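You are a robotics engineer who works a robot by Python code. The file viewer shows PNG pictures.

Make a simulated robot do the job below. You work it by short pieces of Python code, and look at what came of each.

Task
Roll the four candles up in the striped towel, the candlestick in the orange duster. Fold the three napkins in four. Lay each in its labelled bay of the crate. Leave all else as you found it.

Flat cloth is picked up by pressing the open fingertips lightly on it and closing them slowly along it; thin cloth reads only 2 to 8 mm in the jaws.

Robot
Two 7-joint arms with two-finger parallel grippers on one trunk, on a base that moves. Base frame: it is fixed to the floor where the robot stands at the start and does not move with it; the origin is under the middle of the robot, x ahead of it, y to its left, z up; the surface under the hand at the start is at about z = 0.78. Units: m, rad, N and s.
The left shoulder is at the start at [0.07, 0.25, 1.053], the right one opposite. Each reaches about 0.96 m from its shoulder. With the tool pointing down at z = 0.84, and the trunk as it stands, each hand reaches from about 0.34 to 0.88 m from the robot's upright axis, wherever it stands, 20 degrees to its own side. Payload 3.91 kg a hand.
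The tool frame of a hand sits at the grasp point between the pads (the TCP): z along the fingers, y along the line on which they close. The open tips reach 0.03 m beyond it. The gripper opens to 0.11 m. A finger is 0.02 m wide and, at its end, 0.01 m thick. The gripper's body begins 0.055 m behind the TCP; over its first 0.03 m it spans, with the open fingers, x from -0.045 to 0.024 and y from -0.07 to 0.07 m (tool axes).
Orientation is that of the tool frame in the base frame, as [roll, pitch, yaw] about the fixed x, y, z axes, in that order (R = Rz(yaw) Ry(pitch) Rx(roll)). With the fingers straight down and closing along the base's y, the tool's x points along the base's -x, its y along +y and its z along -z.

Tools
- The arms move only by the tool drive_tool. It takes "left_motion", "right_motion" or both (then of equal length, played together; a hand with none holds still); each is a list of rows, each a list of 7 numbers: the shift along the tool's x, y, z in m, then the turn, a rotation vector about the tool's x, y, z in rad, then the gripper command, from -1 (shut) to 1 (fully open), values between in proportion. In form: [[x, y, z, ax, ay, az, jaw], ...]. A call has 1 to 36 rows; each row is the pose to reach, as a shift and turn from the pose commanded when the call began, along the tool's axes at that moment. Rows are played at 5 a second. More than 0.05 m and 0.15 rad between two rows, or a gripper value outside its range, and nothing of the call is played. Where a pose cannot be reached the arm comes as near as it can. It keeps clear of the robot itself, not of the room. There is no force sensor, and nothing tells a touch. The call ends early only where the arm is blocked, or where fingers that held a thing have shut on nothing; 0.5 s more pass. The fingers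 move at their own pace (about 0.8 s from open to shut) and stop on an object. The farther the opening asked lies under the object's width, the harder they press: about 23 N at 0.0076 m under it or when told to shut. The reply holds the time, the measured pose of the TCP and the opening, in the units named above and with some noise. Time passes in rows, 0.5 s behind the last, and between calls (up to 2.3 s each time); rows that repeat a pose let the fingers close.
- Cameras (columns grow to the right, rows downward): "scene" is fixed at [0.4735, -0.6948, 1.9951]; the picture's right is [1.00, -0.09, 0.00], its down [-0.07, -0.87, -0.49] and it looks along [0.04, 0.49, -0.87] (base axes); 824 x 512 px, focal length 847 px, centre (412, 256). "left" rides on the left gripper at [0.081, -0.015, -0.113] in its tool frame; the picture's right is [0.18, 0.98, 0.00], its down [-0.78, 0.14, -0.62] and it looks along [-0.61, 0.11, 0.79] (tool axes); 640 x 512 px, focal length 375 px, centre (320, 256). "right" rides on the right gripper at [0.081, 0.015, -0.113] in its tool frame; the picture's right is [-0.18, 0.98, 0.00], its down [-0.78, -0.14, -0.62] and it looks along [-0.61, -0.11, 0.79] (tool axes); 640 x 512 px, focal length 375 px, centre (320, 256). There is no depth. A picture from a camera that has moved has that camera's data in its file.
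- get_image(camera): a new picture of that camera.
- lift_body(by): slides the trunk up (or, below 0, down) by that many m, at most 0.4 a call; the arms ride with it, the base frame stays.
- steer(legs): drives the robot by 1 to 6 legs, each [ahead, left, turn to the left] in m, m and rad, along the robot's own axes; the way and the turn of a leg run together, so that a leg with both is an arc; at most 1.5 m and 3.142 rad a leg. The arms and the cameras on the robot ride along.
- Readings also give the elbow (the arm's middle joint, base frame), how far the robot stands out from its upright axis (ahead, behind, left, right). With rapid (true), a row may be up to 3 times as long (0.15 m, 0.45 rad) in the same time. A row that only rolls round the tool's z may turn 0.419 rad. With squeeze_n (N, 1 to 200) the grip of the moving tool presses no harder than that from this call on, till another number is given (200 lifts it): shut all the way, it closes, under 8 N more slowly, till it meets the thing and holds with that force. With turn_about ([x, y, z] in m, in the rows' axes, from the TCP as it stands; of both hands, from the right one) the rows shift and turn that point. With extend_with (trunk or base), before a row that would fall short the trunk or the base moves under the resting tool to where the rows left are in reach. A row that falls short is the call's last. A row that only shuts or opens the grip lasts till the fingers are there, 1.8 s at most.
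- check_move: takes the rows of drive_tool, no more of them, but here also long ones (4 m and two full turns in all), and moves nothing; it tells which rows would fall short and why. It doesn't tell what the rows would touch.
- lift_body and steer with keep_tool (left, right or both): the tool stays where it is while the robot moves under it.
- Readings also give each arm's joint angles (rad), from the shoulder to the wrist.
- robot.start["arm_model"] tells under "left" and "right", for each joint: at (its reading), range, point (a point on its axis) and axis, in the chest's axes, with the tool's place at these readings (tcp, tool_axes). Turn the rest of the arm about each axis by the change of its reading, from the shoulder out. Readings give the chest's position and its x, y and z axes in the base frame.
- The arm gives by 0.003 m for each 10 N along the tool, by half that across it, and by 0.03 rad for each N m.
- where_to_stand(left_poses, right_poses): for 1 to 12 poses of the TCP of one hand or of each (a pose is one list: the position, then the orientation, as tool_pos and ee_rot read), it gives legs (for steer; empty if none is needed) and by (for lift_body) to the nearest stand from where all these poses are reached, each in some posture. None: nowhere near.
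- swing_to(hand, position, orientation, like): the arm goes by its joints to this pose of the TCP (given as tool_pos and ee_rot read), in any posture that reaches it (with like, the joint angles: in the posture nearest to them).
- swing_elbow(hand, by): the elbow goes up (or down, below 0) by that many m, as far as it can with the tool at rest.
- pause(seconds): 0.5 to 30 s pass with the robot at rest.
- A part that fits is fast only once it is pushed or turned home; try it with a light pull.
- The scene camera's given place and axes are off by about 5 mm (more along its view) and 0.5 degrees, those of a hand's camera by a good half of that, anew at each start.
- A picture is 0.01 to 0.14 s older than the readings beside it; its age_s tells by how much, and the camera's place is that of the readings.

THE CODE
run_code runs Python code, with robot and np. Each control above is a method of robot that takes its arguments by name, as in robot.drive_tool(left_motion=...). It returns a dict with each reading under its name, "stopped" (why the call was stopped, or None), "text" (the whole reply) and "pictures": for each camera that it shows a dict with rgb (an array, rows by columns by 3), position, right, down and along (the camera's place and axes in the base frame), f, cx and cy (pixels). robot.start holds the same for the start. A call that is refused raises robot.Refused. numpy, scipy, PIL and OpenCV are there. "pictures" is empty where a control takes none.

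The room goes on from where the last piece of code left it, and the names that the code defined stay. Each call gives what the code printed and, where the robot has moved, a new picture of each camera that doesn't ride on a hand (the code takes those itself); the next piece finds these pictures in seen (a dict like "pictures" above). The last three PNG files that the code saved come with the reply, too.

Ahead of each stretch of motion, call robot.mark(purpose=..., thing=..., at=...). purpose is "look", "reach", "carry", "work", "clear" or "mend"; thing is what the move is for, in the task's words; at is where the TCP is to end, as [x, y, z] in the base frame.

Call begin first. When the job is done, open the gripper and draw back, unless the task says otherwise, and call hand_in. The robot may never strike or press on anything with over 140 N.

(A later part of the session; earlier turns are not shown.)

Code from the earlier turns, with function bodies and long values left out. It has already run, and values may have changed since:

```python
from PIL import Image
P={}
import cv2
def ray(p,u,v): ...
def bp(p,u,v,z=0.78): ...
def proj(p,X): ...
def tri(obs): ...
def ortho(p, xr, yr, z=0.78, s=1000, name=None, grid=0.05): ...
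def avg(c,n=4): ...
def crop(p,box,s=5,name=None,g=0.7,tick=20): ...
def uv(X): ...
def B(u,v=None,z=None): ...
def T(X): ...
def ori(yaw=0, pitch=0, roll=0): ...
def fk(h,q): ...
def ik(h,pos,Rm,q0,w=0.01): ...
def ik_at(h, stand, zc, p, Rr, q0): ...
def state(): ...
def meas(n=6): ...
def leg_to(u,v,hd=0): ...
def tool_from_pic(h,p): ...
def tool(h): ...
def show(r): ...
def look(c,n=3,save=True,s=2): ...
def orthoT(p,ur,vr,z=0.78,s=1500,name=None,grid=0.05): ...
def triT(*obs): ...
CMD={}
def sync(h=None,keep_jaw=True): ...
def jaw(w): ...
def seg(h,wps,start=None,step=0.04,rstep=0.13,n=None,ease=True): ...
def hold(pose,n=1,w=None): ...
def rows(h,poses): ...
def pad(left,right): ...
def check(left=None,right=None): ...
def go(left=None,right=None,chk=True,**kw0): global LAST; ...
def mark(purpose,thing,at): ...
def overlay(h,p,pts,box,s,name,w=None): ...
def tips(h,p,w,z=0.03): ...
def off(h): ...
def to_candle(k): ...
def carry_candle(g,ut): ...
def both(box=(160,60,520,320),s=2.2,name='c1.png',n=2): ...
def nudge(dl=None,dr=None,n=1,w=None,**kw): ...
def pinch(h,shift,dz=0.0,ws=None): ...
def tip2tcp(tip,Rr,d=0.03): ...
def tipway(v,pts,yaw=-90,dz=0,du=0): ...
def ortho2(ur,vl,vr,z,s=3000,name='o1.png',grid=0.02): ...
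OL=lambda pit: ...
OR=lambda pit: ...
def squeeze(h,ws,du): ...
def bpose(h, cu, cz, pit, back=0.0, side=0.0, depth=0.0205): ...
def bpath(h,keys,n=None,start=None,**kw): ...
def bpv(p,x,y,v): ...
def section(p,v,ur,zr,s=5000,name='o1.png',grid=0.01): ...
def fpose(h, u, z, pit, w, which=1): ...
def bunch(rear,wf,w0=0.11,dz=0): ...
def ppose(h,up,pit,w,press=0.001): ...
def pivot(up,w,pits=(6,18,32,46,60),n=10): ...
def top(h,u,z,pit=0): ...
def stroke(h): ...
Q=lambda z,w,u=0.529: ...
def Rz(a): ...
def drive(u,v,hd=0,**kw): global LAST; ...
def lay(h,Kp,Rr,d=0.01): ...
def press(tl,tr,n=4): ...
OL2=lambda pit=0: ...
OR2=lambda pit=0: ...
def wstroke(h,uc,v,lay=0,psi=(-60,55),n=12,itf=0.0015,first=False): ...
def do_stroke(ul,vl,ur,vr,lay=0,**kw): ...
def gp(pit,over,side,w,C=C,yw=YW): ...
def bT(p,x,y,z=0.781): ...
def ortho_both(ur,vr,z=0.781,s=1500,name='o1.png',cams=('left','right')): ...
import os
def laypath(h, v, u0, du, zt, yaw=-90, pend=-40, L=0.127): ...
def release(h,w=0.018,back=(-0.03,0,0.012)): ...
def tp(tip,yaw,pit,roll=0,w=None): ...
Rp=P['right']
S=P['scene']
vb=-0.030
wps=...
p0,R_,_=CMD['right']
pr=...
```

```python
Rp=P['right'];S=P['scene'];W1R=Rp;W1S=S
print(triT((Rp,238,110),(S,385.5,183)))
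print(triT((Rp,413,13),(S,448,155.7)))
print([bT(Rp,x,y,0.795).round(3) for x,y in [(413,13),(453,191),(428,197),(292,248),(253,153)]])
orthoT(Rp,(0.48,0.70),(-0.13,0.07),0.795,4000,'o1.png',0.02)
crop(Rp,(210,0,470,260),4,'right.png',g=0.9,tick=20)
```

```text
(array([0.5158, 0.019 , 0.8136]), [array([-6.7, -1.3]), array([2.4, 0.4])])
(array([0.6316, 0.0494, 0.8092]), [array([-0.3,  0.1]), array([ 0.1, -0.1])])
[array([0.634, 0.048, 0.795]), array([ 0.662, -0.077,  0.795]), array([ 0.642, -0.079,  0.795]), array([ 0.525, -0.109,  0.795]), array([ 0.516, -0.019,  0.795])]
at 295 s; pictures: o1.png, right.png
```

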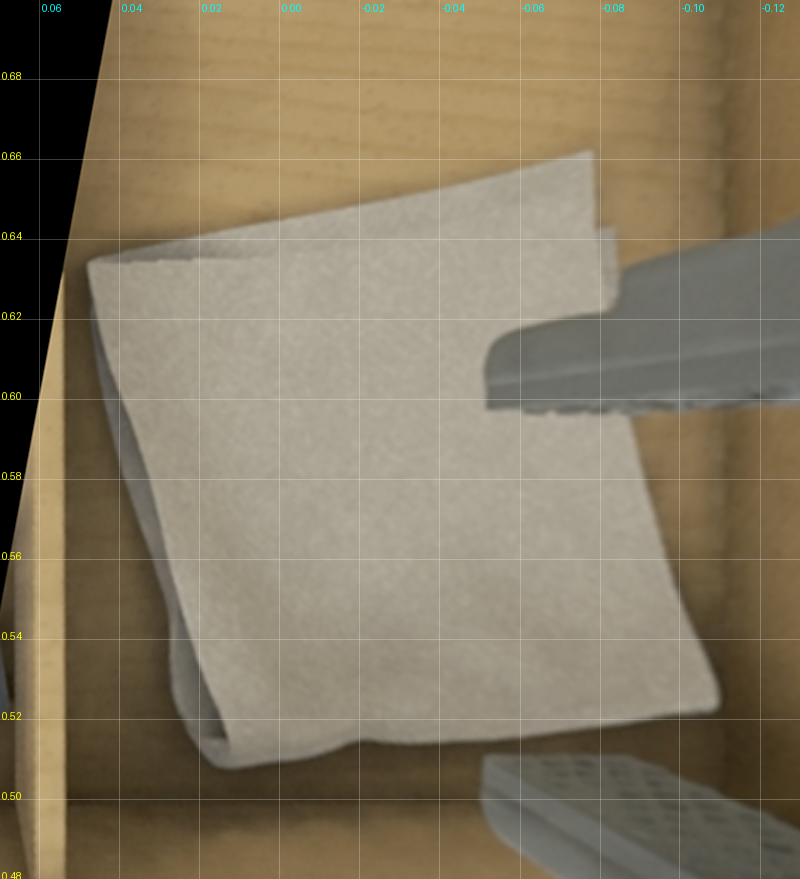

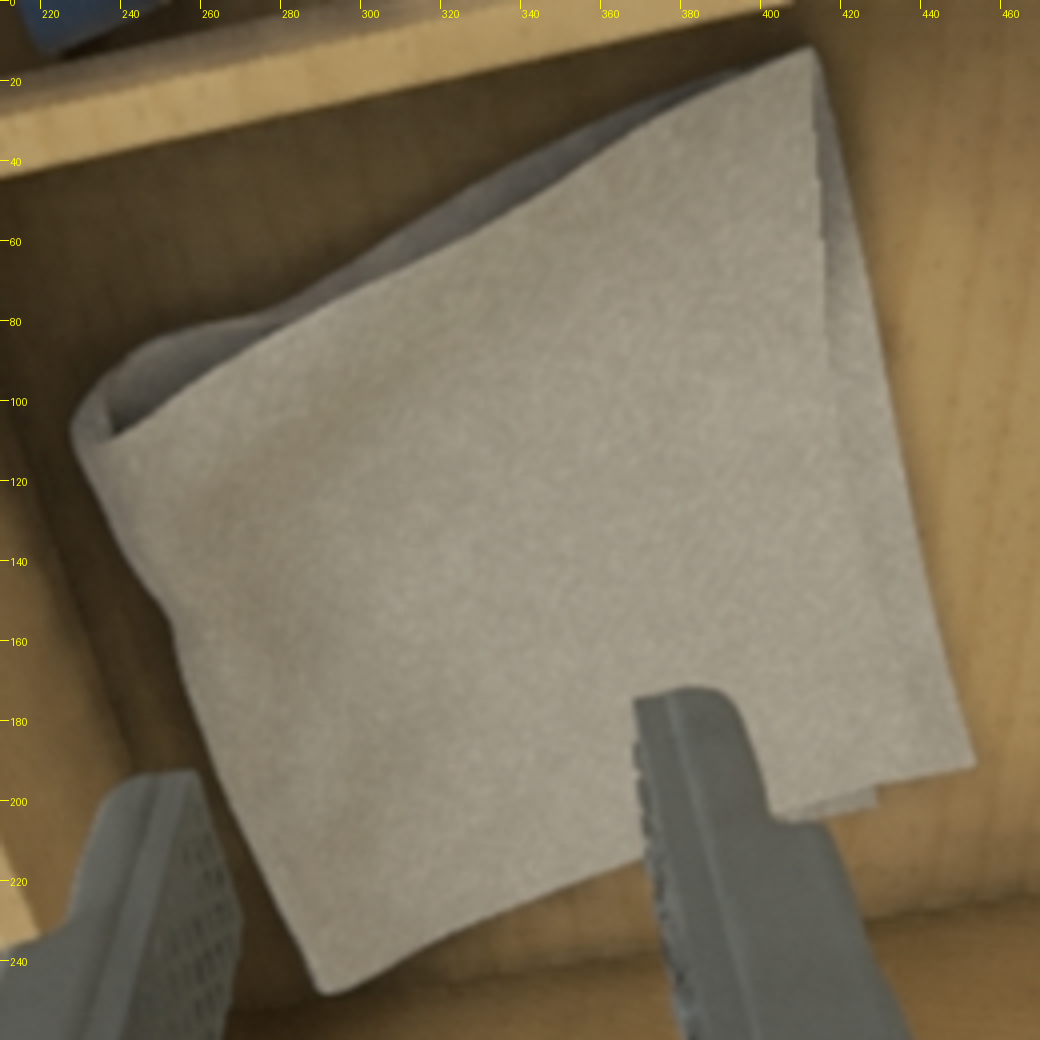

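```python
mark('reach','green napkin',(0.744,0.69,0.811))
sync()
pr=seg('right',[((0.63,0.25,0.965),ori(-90),0.045),((0.72,0.52,0.955),ori(-90),0.045),((0.738,0.597,0.93),ori(-90),0.045)],step=0.045)
pl=seg('left',[((0.745,0.795,0.94),ori(-90),0.045)],n=len(pr))
go(pl,pr)
look('left',2,False);look('right',2,False)
ortho_both((0.57,0.93),(0.48,0.90),s=1700);os.remove('_t.png')
```

```text
t 299.4 stopped None
left [0.7448 0.7965 0.9409] yaw,roll,pitch [-90.1  -0.1  -0.2] open 0.0458 q [ 1.7   0.27 -1.63  0.73  1.67 -1.64 -1.26] elb [0.38 0.89 1.1 ]
right [0.7386 0.5969 0.9279] yaw,roll,pitch [-89.9  -0.2   0.1] open 0.0447 q [ 1.78 -0.04 -1.9   0.67 -1.19  1.53 -0.77] elb [0.46 0.34 1.13]
base [-0.0259  0.494 ] 0.14 chest z 1.0552
 err left [-0.3  1.1  0.8] mm [-0.02 -0.16 -0.1 ]
 err right [ 0.  -0.5 -2.6] mm [-0.14  0.11  0.18]
at 299 s; pictures: scene, o1.png
```

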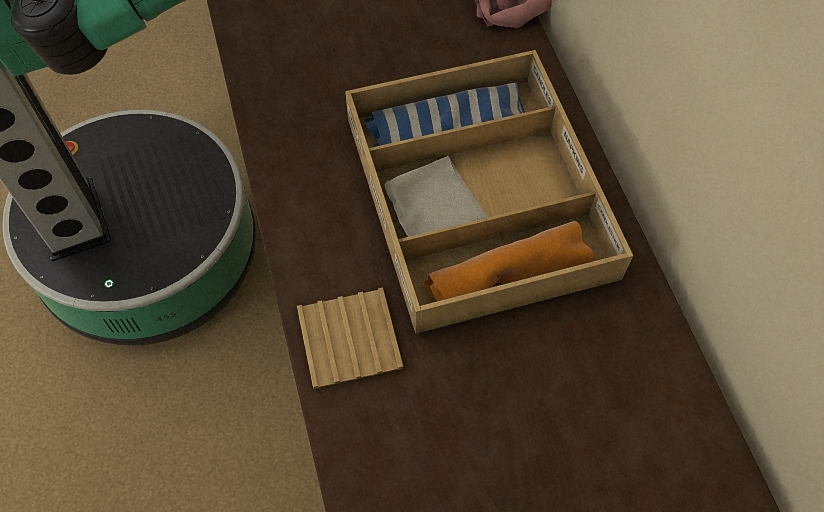

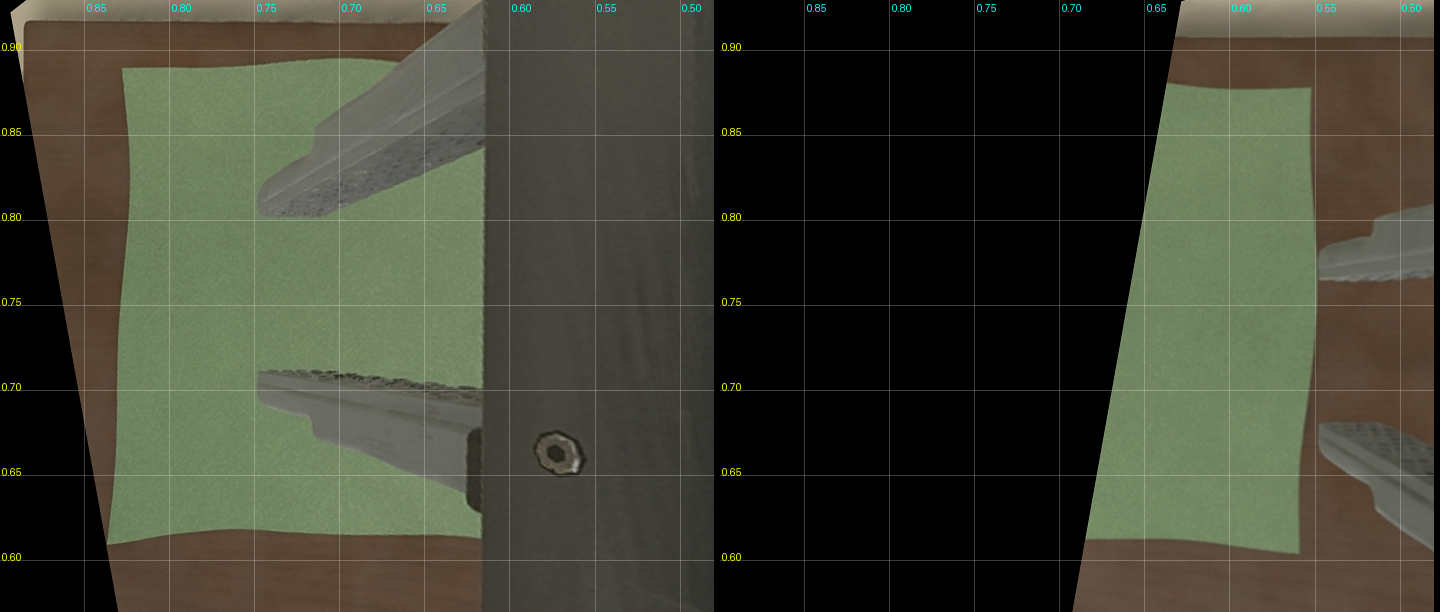

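```python
sync()
def down_on(tl,tr,Rl=None,Rr=None,w=0.045,step=0.035):
    pl=pr=None
    if tl is not None: pl=seg('left',[(np.array(tl)+[0,0,0.012],Rl,w)],step=step)
    if tr is not None: pr=seg('right',[(np.array(tr)+[0,0,0.012],Rr,w)],step=step)
    if pl and pr:
        n=max(len(pl),len(pr));pl=seg('left',[(np.array(tl)+[0,0,0.012],Rl,w)],n=n);pr=seg('right',[(np.array(tr)+[0,0,0.012],Rr,w)],n=n)
    if pl: pl+=seg('left',[(tl,)],start=pl[-1],n=3,ease=False)
    if pr: pr+=seg('right',[(tr,)],start=pr[-1],n=3,ease=False)
    go(pl,pr)
    return [np.mean([off(h)[2] for i in range(2)]) for h in ['left','right']]
e=down_on((0.751,0.790,0.8115),(0.742,0.594,0.8100),ori(-90),ori(-90));print(e)
both()
```

```text
t 301.6 stopped None
left [0.7513 0.7899 0.8161] yaw,roll,pitch [-89.8  -0.1  -0.4] open 0.0438 q [ 1.54  0.24 -1.67  0.69  1.63 -1.47 -1.26] elb [0.39 0.88 1.04]
right [0.7421 0.5942 0.8118] yaw,roll,pitch [-89.9  -0.2   0.1] open 0.0447 q [ 1.62 -0.05 -1.97  0.64 -1.22  1.38 -0.78] elb [0.47 0.35 1.07]
base [-0.0259  0.494 ] 0.14 chest z 1.0556
 err left [ 0.3 -0.8  4.3] mm [ 0.01 -0.37  0.22]
 err right [-0.5 -0.4  1.3] mm [-0.08  0.18  0.17]
[np.float64(0.0042838748646543134), np.float64(0.0012557259084889916)]
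at 302 s; pictures: scene, c1.png
```

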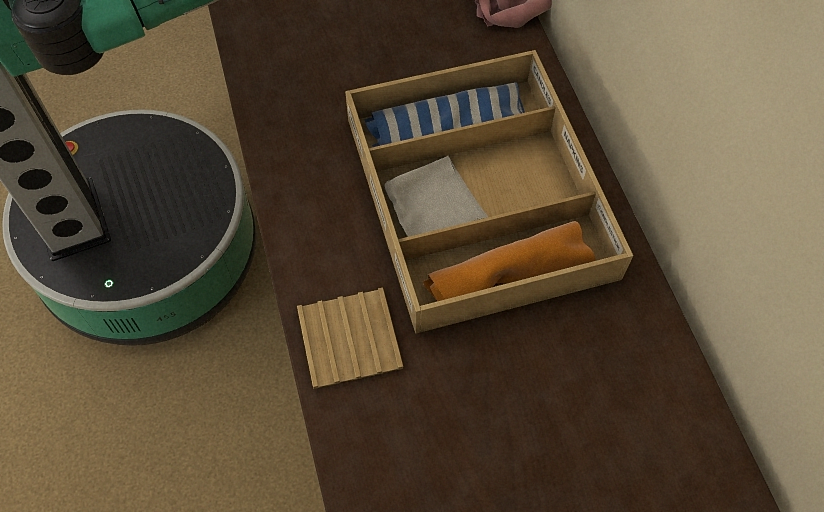

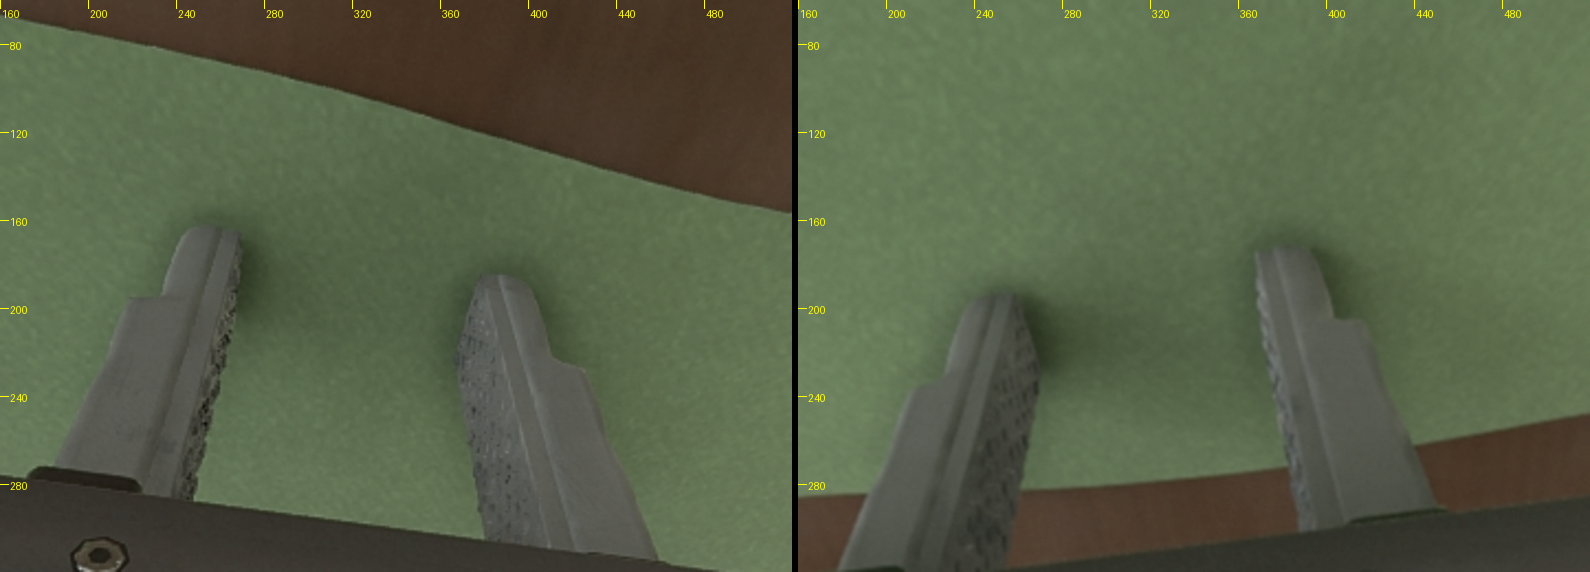

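```python
WS=[0.038,0.032,0.026,0.02,0.014,0,0]
go(pinch('left',[0,0,0],e[0]-0.0018,ws=WS),pinch('right',[0,0,0],e[1]-0.0018,ws=WS))
both((100,0,560,340),1.6)
```

```text
t 304.5 stopped None
left [0.7504 0.7891 0.8161] yaw,roll,pitch [-89.7  -0.2  -0.1] open 0.002 q [ 1.54  0.25 -1.66  0.69  1.63 -1.48 -1.26] elb [0.39 0.88 1.04]
right [0.7428 0.5948 0.8115] yaw,roll,pitch [-90.3   0.    0.1] open 0.002 q [ 1.62 -0.05 -1.96  0.65 -1.22  1.38 -0.78] elb [0.47 0.35 1.07]
base [-0.0259  0.494 ] 0.14 chest z 1.0554
 err left [-0.5 -1.4  1.9] mm [-0.11 -0.11  0.25]
 err right [0.1 0.2 1.7] mm [ 0.08  0.11 -0.26]
at 305 s; pictures: scene, c1.png
```

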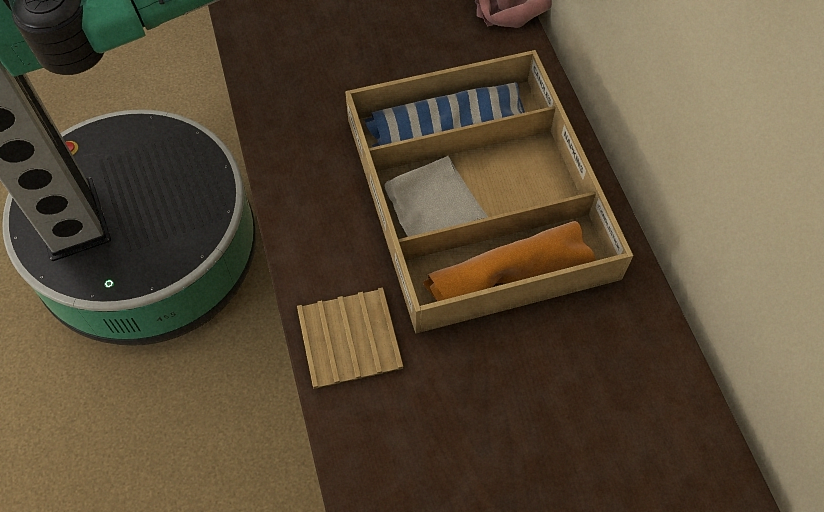

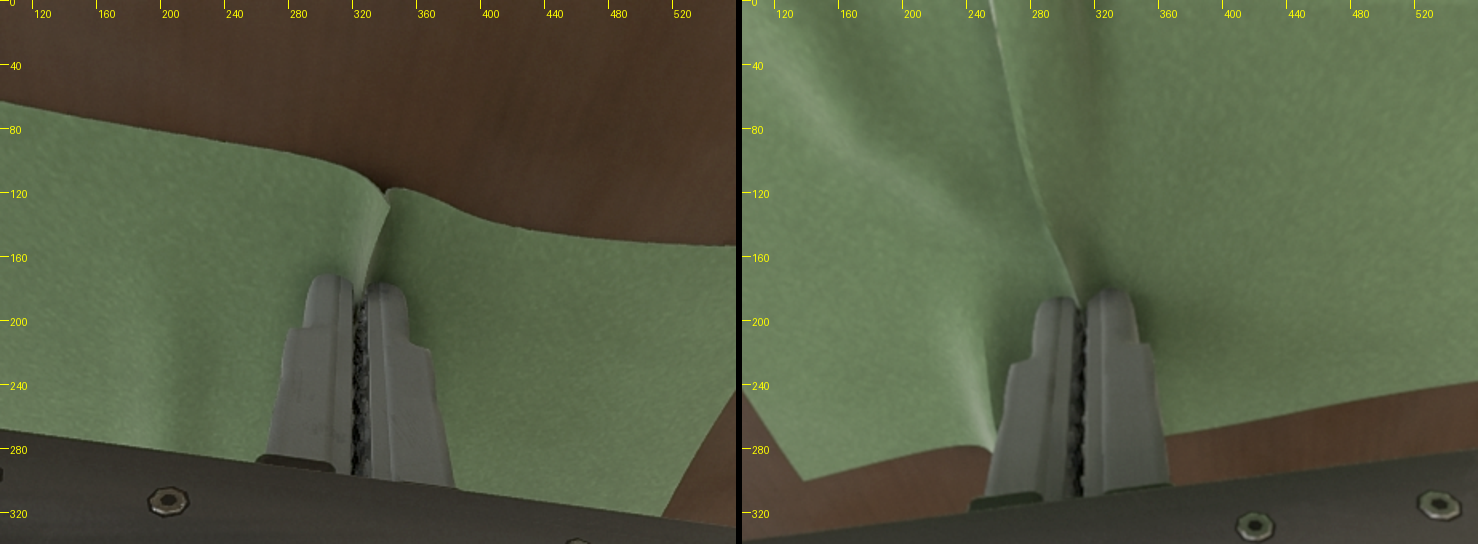

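```python
ortho_both((0.58,0.92),(0.50,0.88),s=2000);os.remove('_t.png')
crop(P['right'],(0,0,640,360),2.2,'right.png',g=1.0,tick=40)
```

```text
at 305 s; pictures: o1.png, right.png
```

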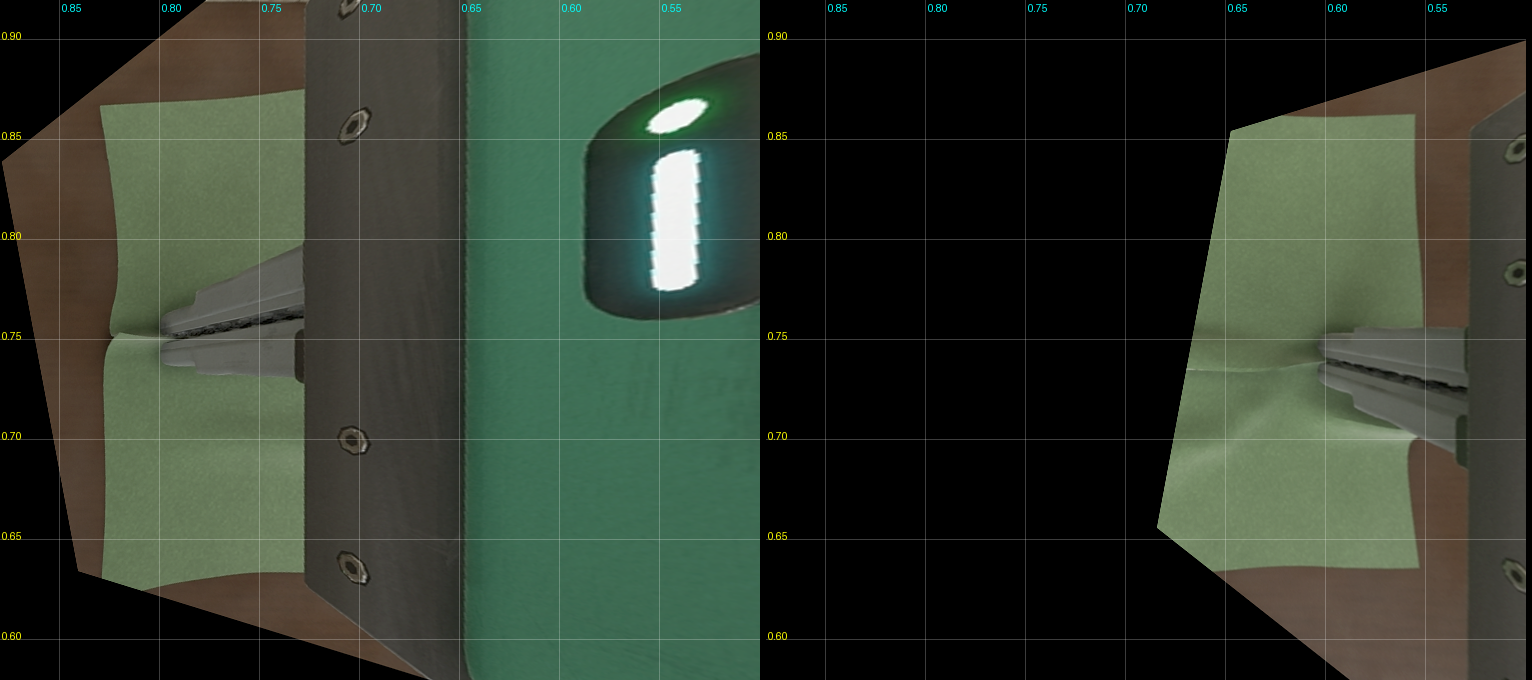

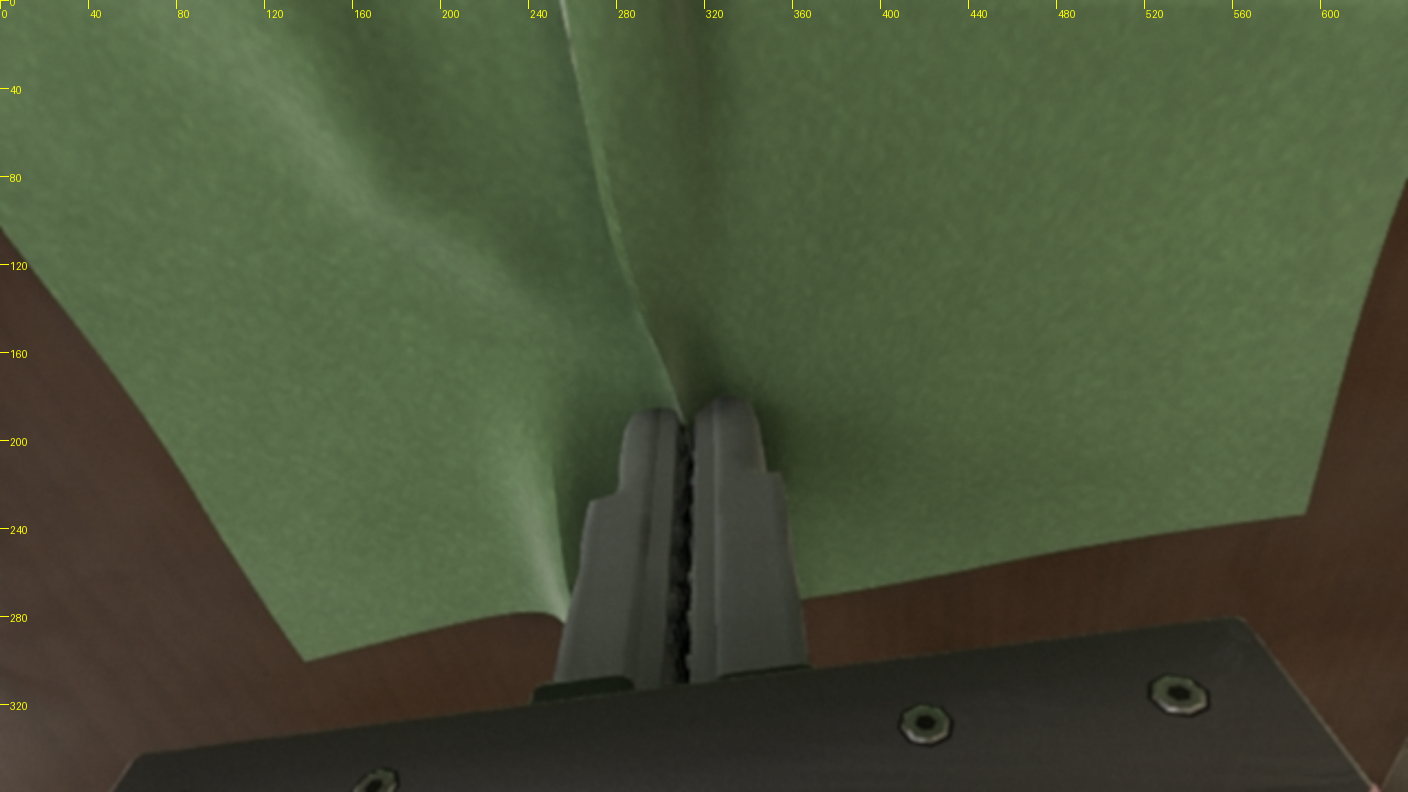

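```python
mark('work','green napkin',(0.55,0.395,0.82))
pL=CMD['left'][0].copy();pR=CMD['right'][0].copy()
dv=pL[1]-pR[1]-0.002;vc=0.395;u0=0.70
wl=laypath('left',vc+dv/2,u0,0.004,0.7845,pend=-45);wr=laypath('right',vc-dv/2,u0,0,0.782,pend=-45)
pl=seg('left',[(pL+[0,-0.001,0.03],),(pL+[-0.002,-0.002,0.135],)],step=0.02)
pr=seg('right',[(pR+[0,0,0.03],),(pR+[0,0,0.135],)],n=len(pl))
midl=((0.735,0.66,0.965),ori(-90,-6));midr=((0.729,0.66-dv,0.962),ori(-90,-6))
pl1=seg('left',[midl,wl[0]],start=pl[-1],n=11);pr1=seg('right',[midr,wr[0]],start=pr[-1],n=11)
pl2=seg('left',wl[1:],start=pl1[-1],n=11);pr2=seg('right',wr[1:],start=pr1[-1],n=11)
print(check(pl+pl1+pl2,pr+pr1+pr2))
go(pl+pl1,pr+pr1)
both((0,0,640,380),1.2)
```

```text
every row is in reach
t 309.5 stopped None
left [0.7219 0.4915 0.9597] yaw,roll,pitch [-89.7  -0.2 -10. ] open 0.002 q [ 1.74 -0.12 -1.6   0.78  1.6  -1.52 -0.8 ] elb [0.41 0.74 1.12]
right [0.7163 0.2989 0.9573] yaw,roll,pitch [-89.9  -0.3  -9.8] open 0.002 q [ 2.    0.7  -2.01  1.43 -1.36  1.35 -0.77] elb [0.4  0.05 1.18]
base [-0.0259  0.494 ] 0.14 chest z 1.0551
 err left [ 1.1 -1.2  0.5] mm [-0.16  0.07  0.26]
 err right [-1.2  0.3  0.2] mm [-0.25  0.21  0.06]
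at 310 s; pictures: scene, c1.png
```

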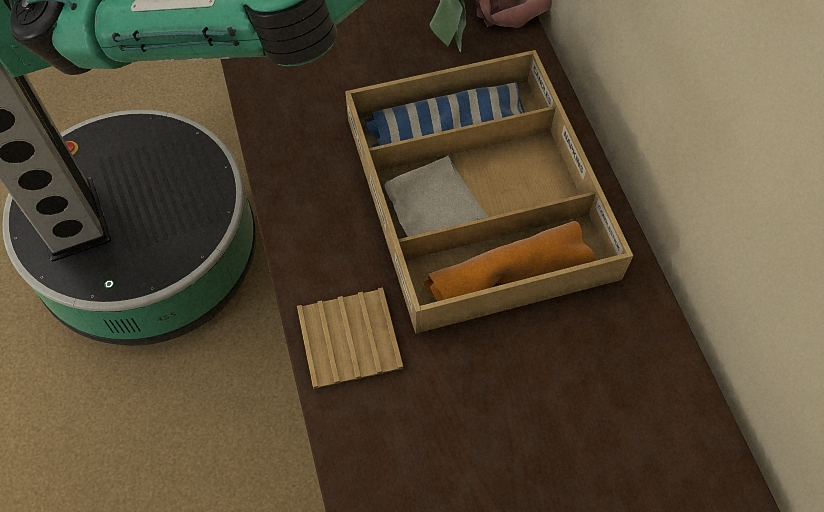

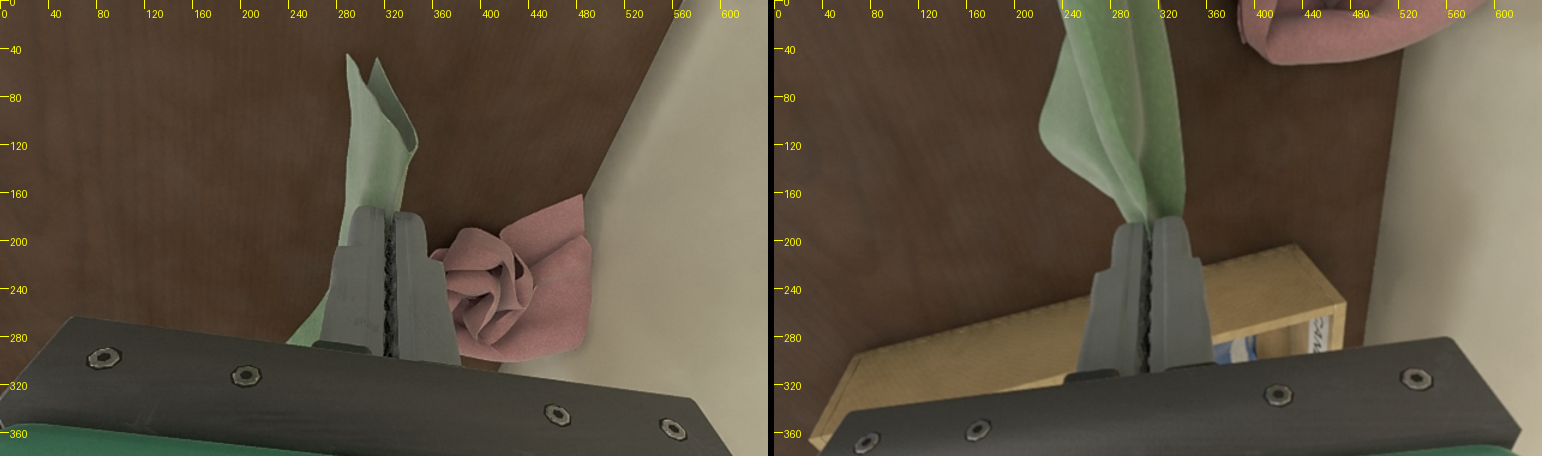

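```python
look('scene',4,False);crop(P['scene'],(400,0,500,70),10,'scene.png',g=0.8,tick=10)
crop(P['right'],(180,0,400,240),4,'right.png',g=1.0,tick=20)
S=P['scene'];print([bpv(S,x,y,0.262).round(3) for x,y in [(461,51),(447,45),(430,25)]])
print([bT(P['right'],x,y,0.81).round(3) for x,y in [(222,105),(282,170),(342,160)]])
```

```text
[array([0.722, 0.262, 0.822]), array([0.694, 0.262, 0.846]), array([0.661, 0.262, 0.905])]
[array([0.68 , 0.319, 0.81 ]), array([0.707, 0.266, 0.81 ]), array([0.752, 0.263, 0.81 ])]
at 310 s; pictures: scene.png, right.png
```

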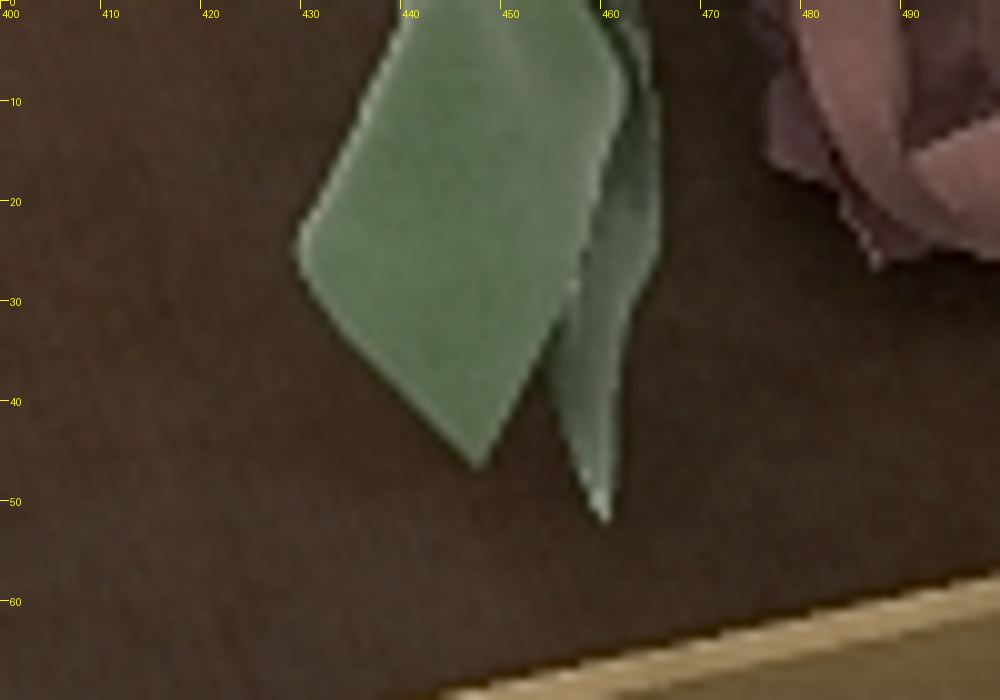

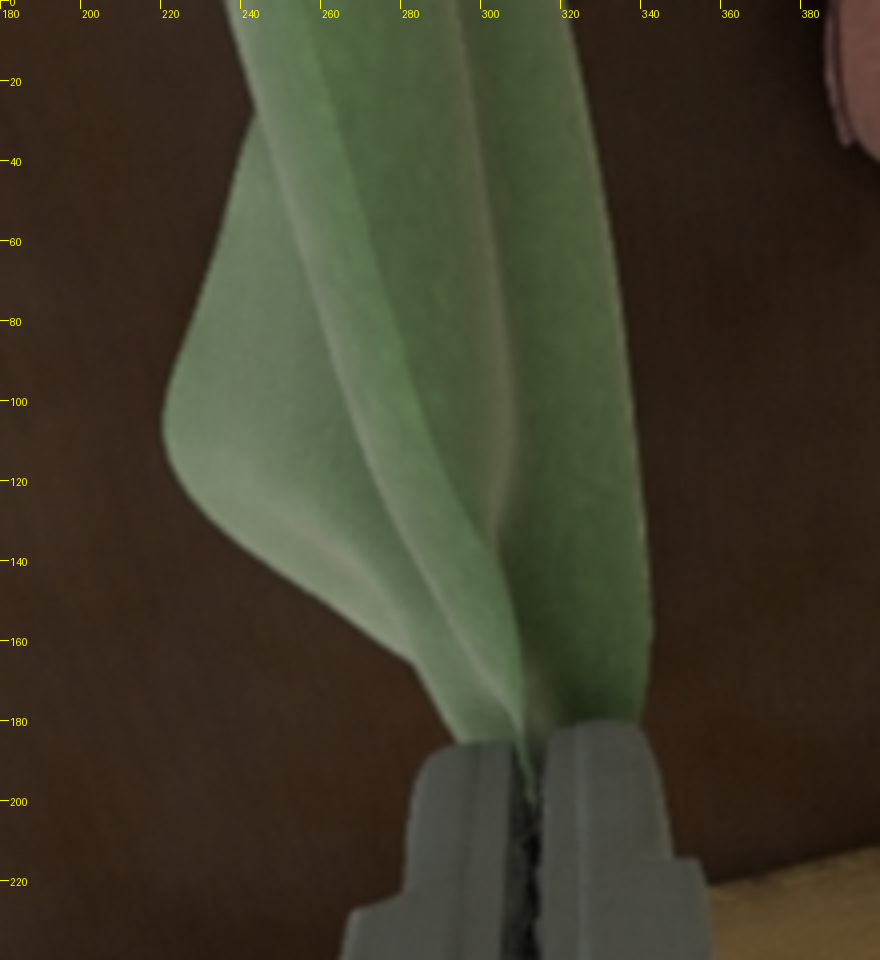

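```python
wl=laypath('left',vc+dv/2+0.003,u0-0.008,0.004,0.7845,pend=-45);wr=laypath('right',vc-dv/2,u0-0.008,0,0.7825,pend=-45)
pl2=seg('left',wl[1:],n=12);pr2=seg('right',wr[1:],n=12)
go(pl2,pr2)
both((0,0,640,380),1.2)
look('scene',2,False);crop(P['scene'],(300,0,500,100),5,'scene.png',g=0.8,tick=20)
```

```text
t 312.9 stopped None
left [0.5398 0.4937 0.8183] yaw,roll,pitch [-89.8   0.  -44.8] open 0.002 q [ 1.68  0.13 -1.95  1.91  0.74 -1.34  0.31] elb [0.4  0.84 1.09]
right [0.5353 0.2987 0.8161] yaw,roll,pitch [-90.2   0.  -45. ] open 0.002 q [ 1.79  1.   -2.17  2.34 -2.63  1.25  0.22] elb [ 0.35 -0.04  1.09]
base [-0.0259  0.494 ] 0.14 chest z 1.0558
 err left [-0.  -2.   1.1] mm [-0.01  0.18  0.15]
 err right [-1.1  0.5  0.1] mm [ 0.11  0.09 -0.09]
at 313 s; pictures: scene, c1.png, scene.png
```

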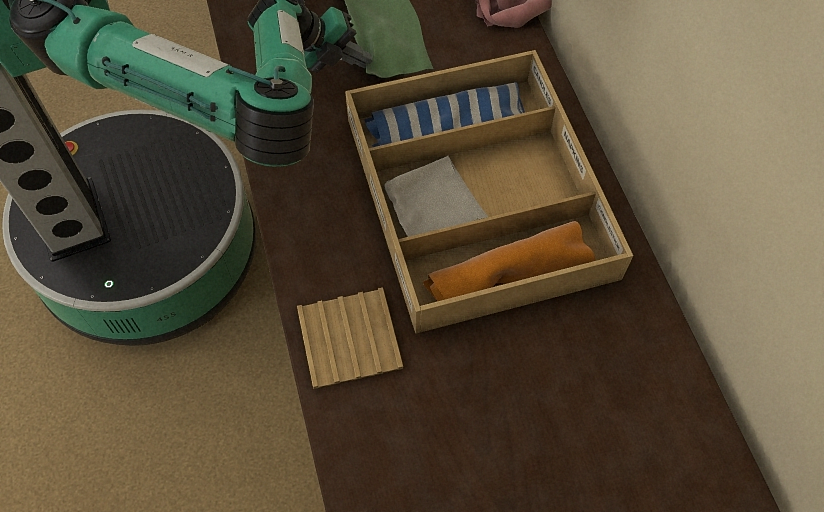

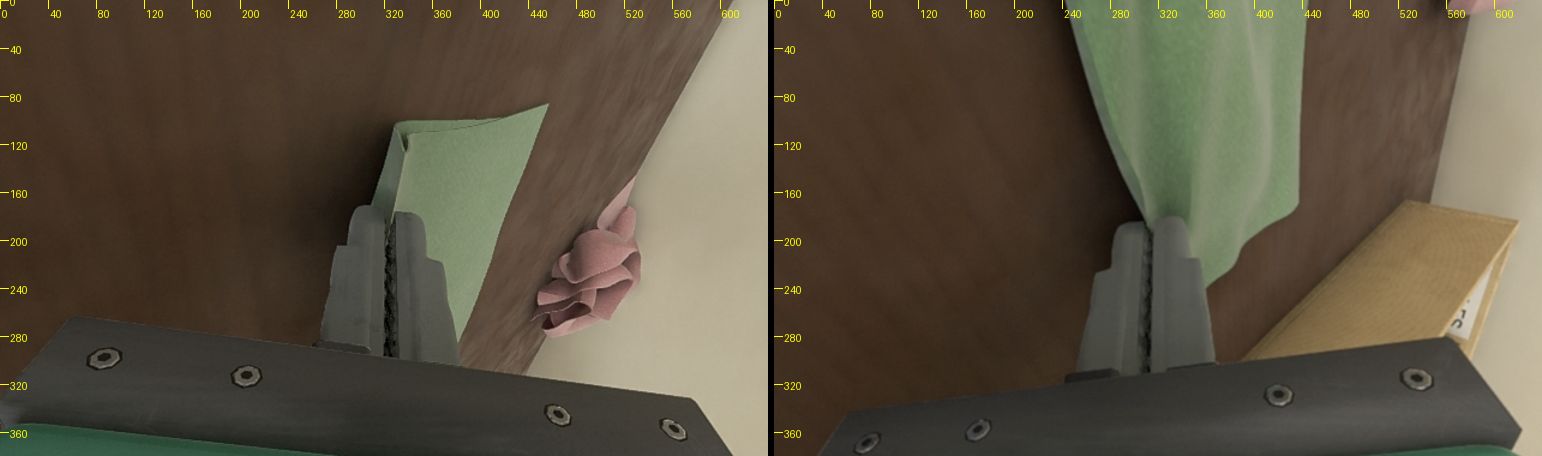

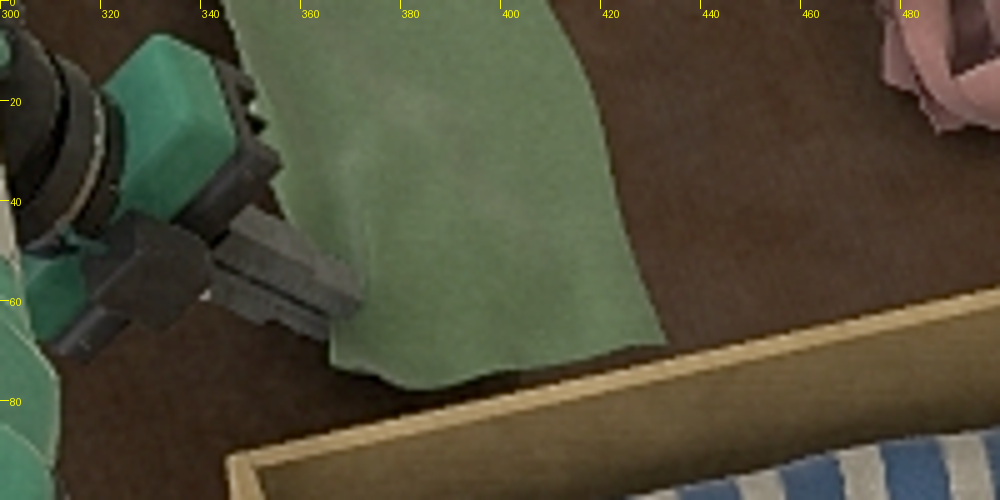

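```python
mark('clear','green napkin',(0.595,0.395,0.93))
pl=release('left');pr=release('right')
pl+=seg('left',[((0.525,0.51,0.90),ori(-90,-30),0.03),((0.58,0.60,0.97),ori(-90,-10),0.045),((0.62,0.65,0.99),ori(-90),0.045)],start=pl[-1],n=17)
pr+=seg('right',[((0.52,0.305,0.89),ori(-82,-30),0.03),((0.55,0.35,0.935),ori(-45,-11),0.045),((0.585,0.395,0.93),ori(0),0.05)],start=pr[-1],n=17)
go(pl,pr)
look('left',2,False);look('right',3,False)
orthoT(P['right'],(0.50,0.78),(0.22,0.57),0.783,2800,'o1.png',0.02)
both((0,0,640,380),1.2)
look('scene',3,False);crop(P['scene'],(300,0,500,100),5,'scene.png',g=0.8,tick=20)
```

```text
t 317.9 stopped None
left [0.6204 0.6501 0.9902] yaw,roll,pitch [-90.   -0.3   0.1] open 0.0447 q [ 1.82  0.35 -1.62  1.35  1.79 -1.65 -0.7 ] elb [0.36 0.92 1.15]
right [0.5844 0.3966 0.9309] yaw,roll,pitch [-0.3 -0.   0.2] open 0.0481 q [ 1.97  0.66 -1.93  1.75 -1.28  1.41 -1.99] elb [0.41 0.07 1.18]
base [-0.0259  0.494 ] 0.14 chest z 1.0553
 err left [ 0.4 -0.6  0.1] mm [-0.2   0.14  0.01]
 err right [-0.7  1.1  0.3] mm [ 0.14  0.17 -0.25]
at 318 s; pictures: scene, o1.png, c1.png, scene.png
```

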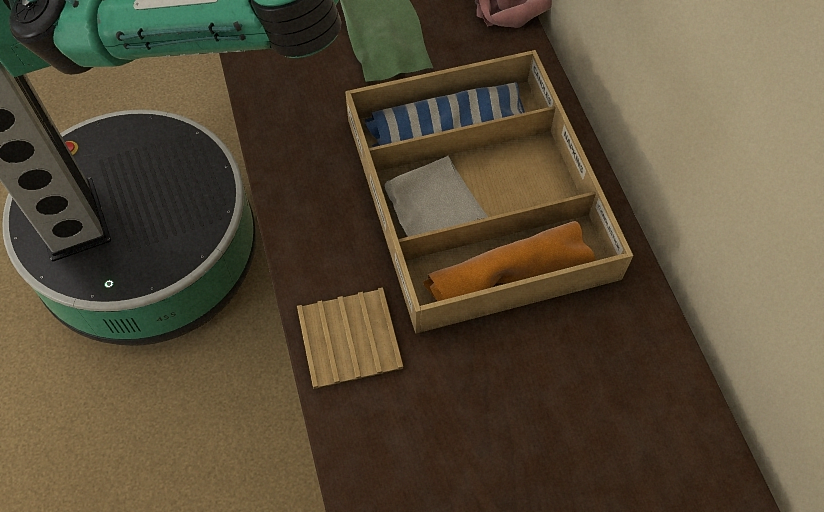

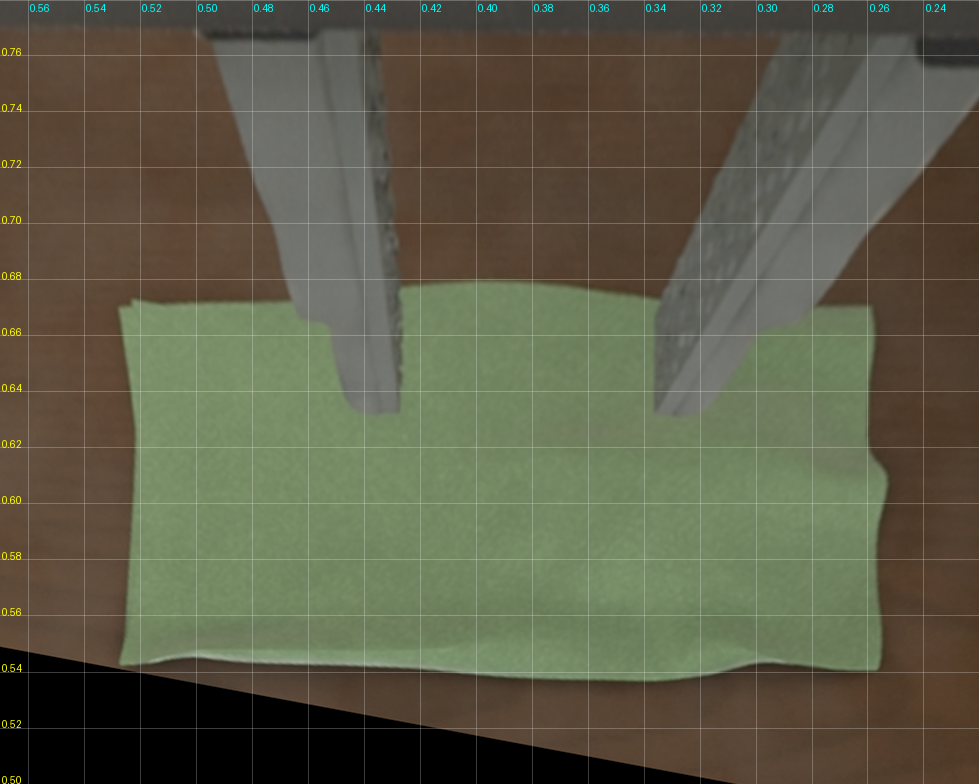

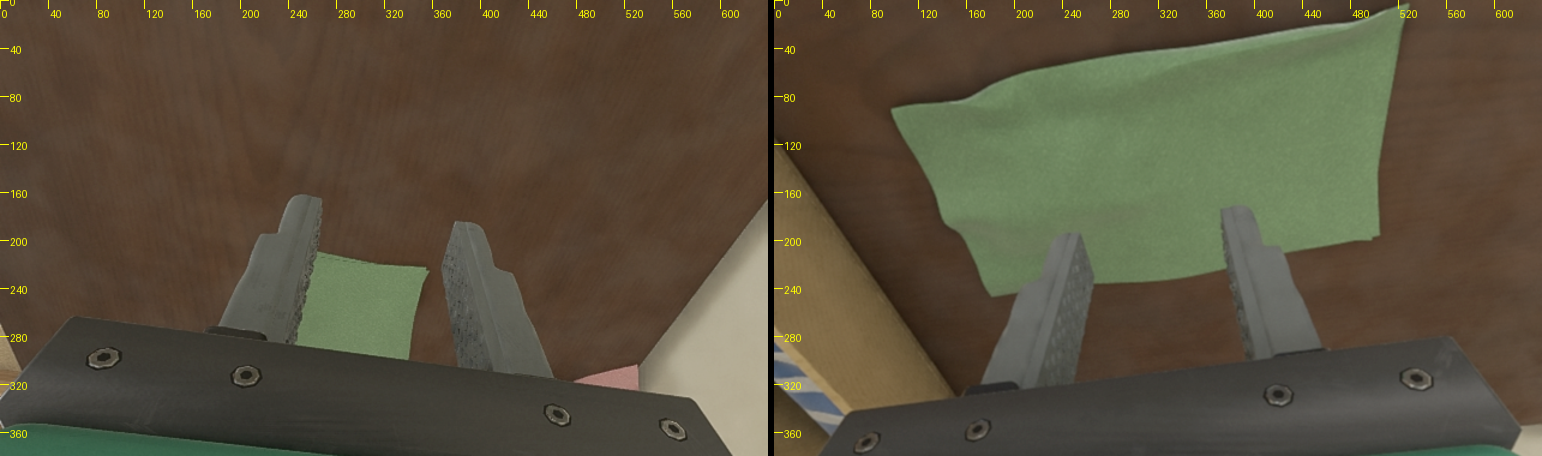

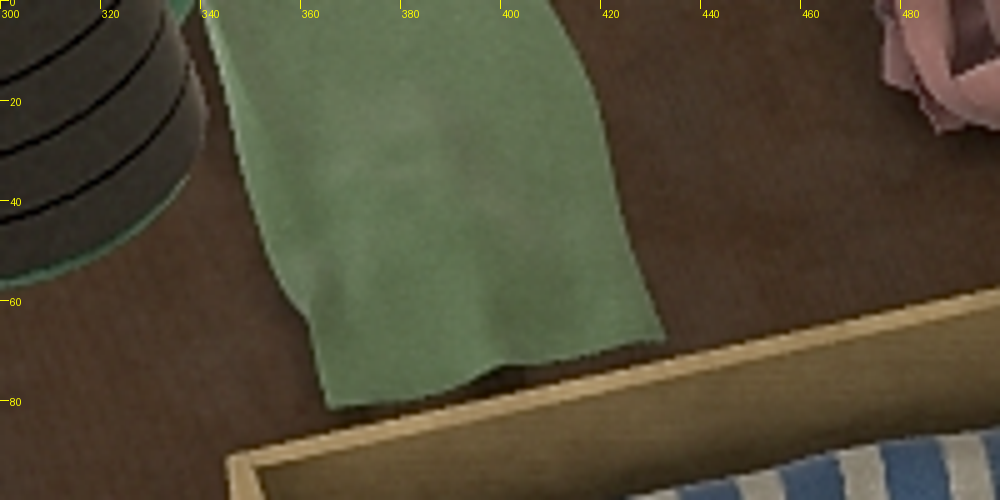

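```python
def enh(p,box,s,name,lo=2,hi=98,mask=None):
    a=p['rgb'][box[1]:box[3],box[0]:box[2]].astype(float).mean(2)
    a=cv2.GaussianBlur(a,(0,0),1.0)
    m=a[mask(p['rgb'][box[1]:box[3],box[0]:box[2]].astype(float))] if mask else a
    l,h=np.percentile(m,[lo,hi]);b=np.clip((a-l)/(h-l),0,1)*255
    I=Image.fromarray(b.astype(np.uint8)).resize((int(a.shape[1]*s),int(a.shape[0]*s)),Image.BICUBIC);I.save(name)
import cv2
pr_=avg('right',8);ps_=avg('scene',10)
enh(pr_,(80,0,540,260),2.8,'a.png',mask=lambda r:r[...,1]>r[...,0]+8)
crop(ps_,(355,45,445,90),14,'b.png',g=0.55,tick=10)
```

```text
at 318 s; pictures: a.png, b.png
```

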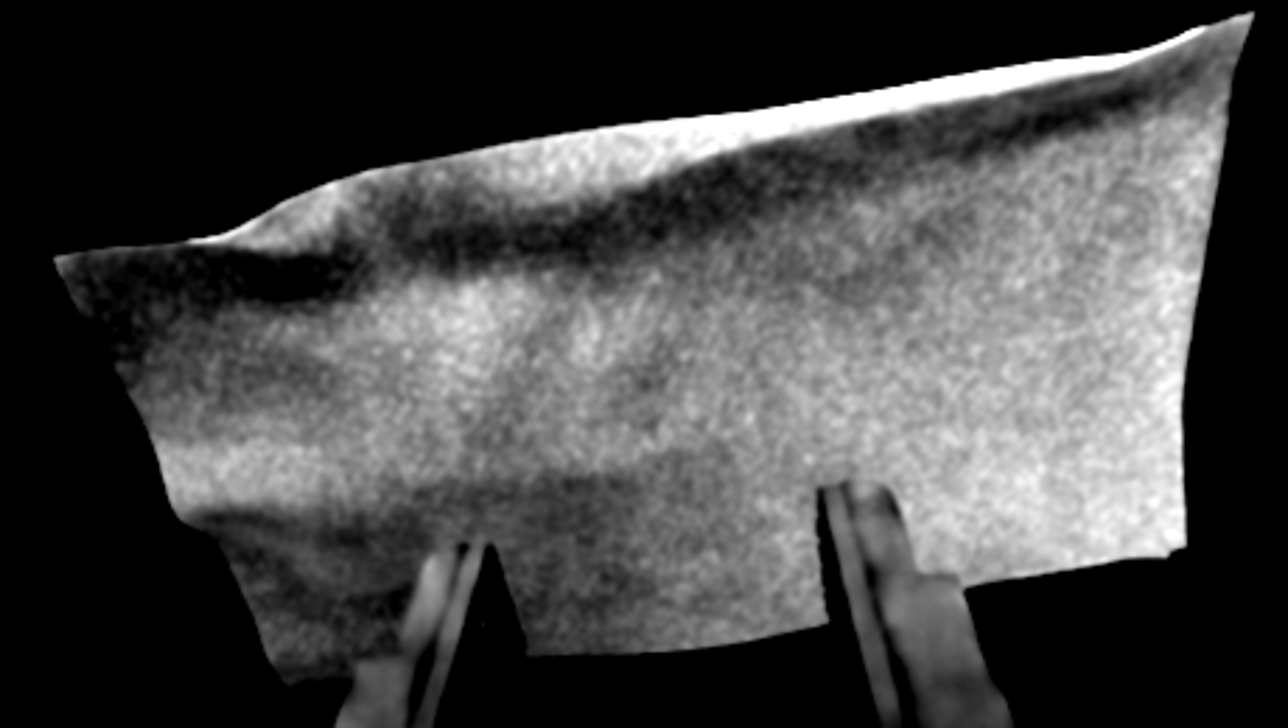

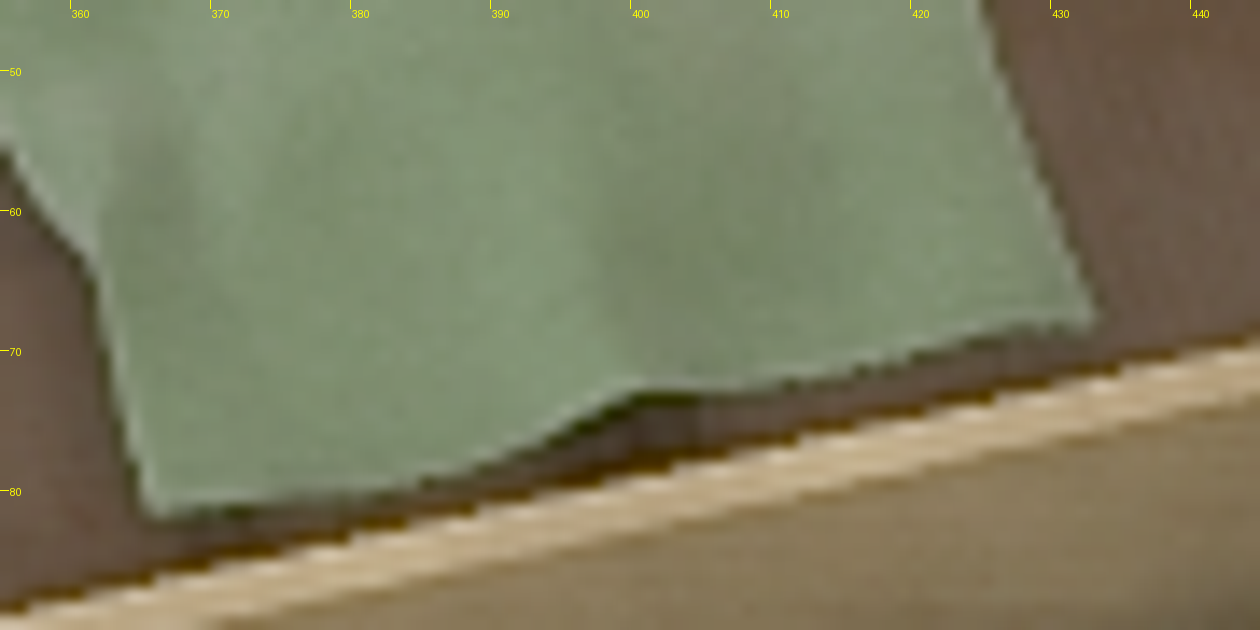

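```python
mark('mend','green napkin',(0.555,0.41,0.812))
sync()
pr=seg('right',[((0.56,0.33,0.895),ori(-60),0.035),((0.549,0.313,0.85),ori(-90),0.03)],n=14)
pl=seg('left',[((0.59,0.58,0.93),ori(-90),0.035),((0.561,0.507,0.852),ori(-90),0.03)],n=14)
go(pl,pr)
look('left',3,False);look('right',3,False)
ortho_both((0.50,0.70),(0.23,0.57),z=0.785,s=2400);os.remove('_t.png')
both((100,0,560,340),1.6)
```

```text
t 321.3 stopped None
left [0.562  0.507  0.8523] yaw,roll,pitch [-89.9   0.1   0.3] open 0.0319 q [ 1.66  0.14 -1.71  1.46  1.67 -1.45 -0.39] elb [0.4  0.84 1.09]
right [0.5501 0.3123 0.8502] yaw,roll,pitch [-90.1  -0.2  -0.3] open 0.029 q [ 1.99  0.84 -2.15  1.94 -1.4   1.24 -0.44] elb [0.37 0.01 1.16]
base [-0.0259  0.494 ] 0.14 chest z 1.0559
 err left [ 0.7 -0.7 -0.2] mm [0.21 0.29 0.06]
 err right [ 0.4 -1.3 -0.3] mm [-0.11 -0.23 -0.01]
at 321 s; pictures: scene, o1.png, c1.png
```

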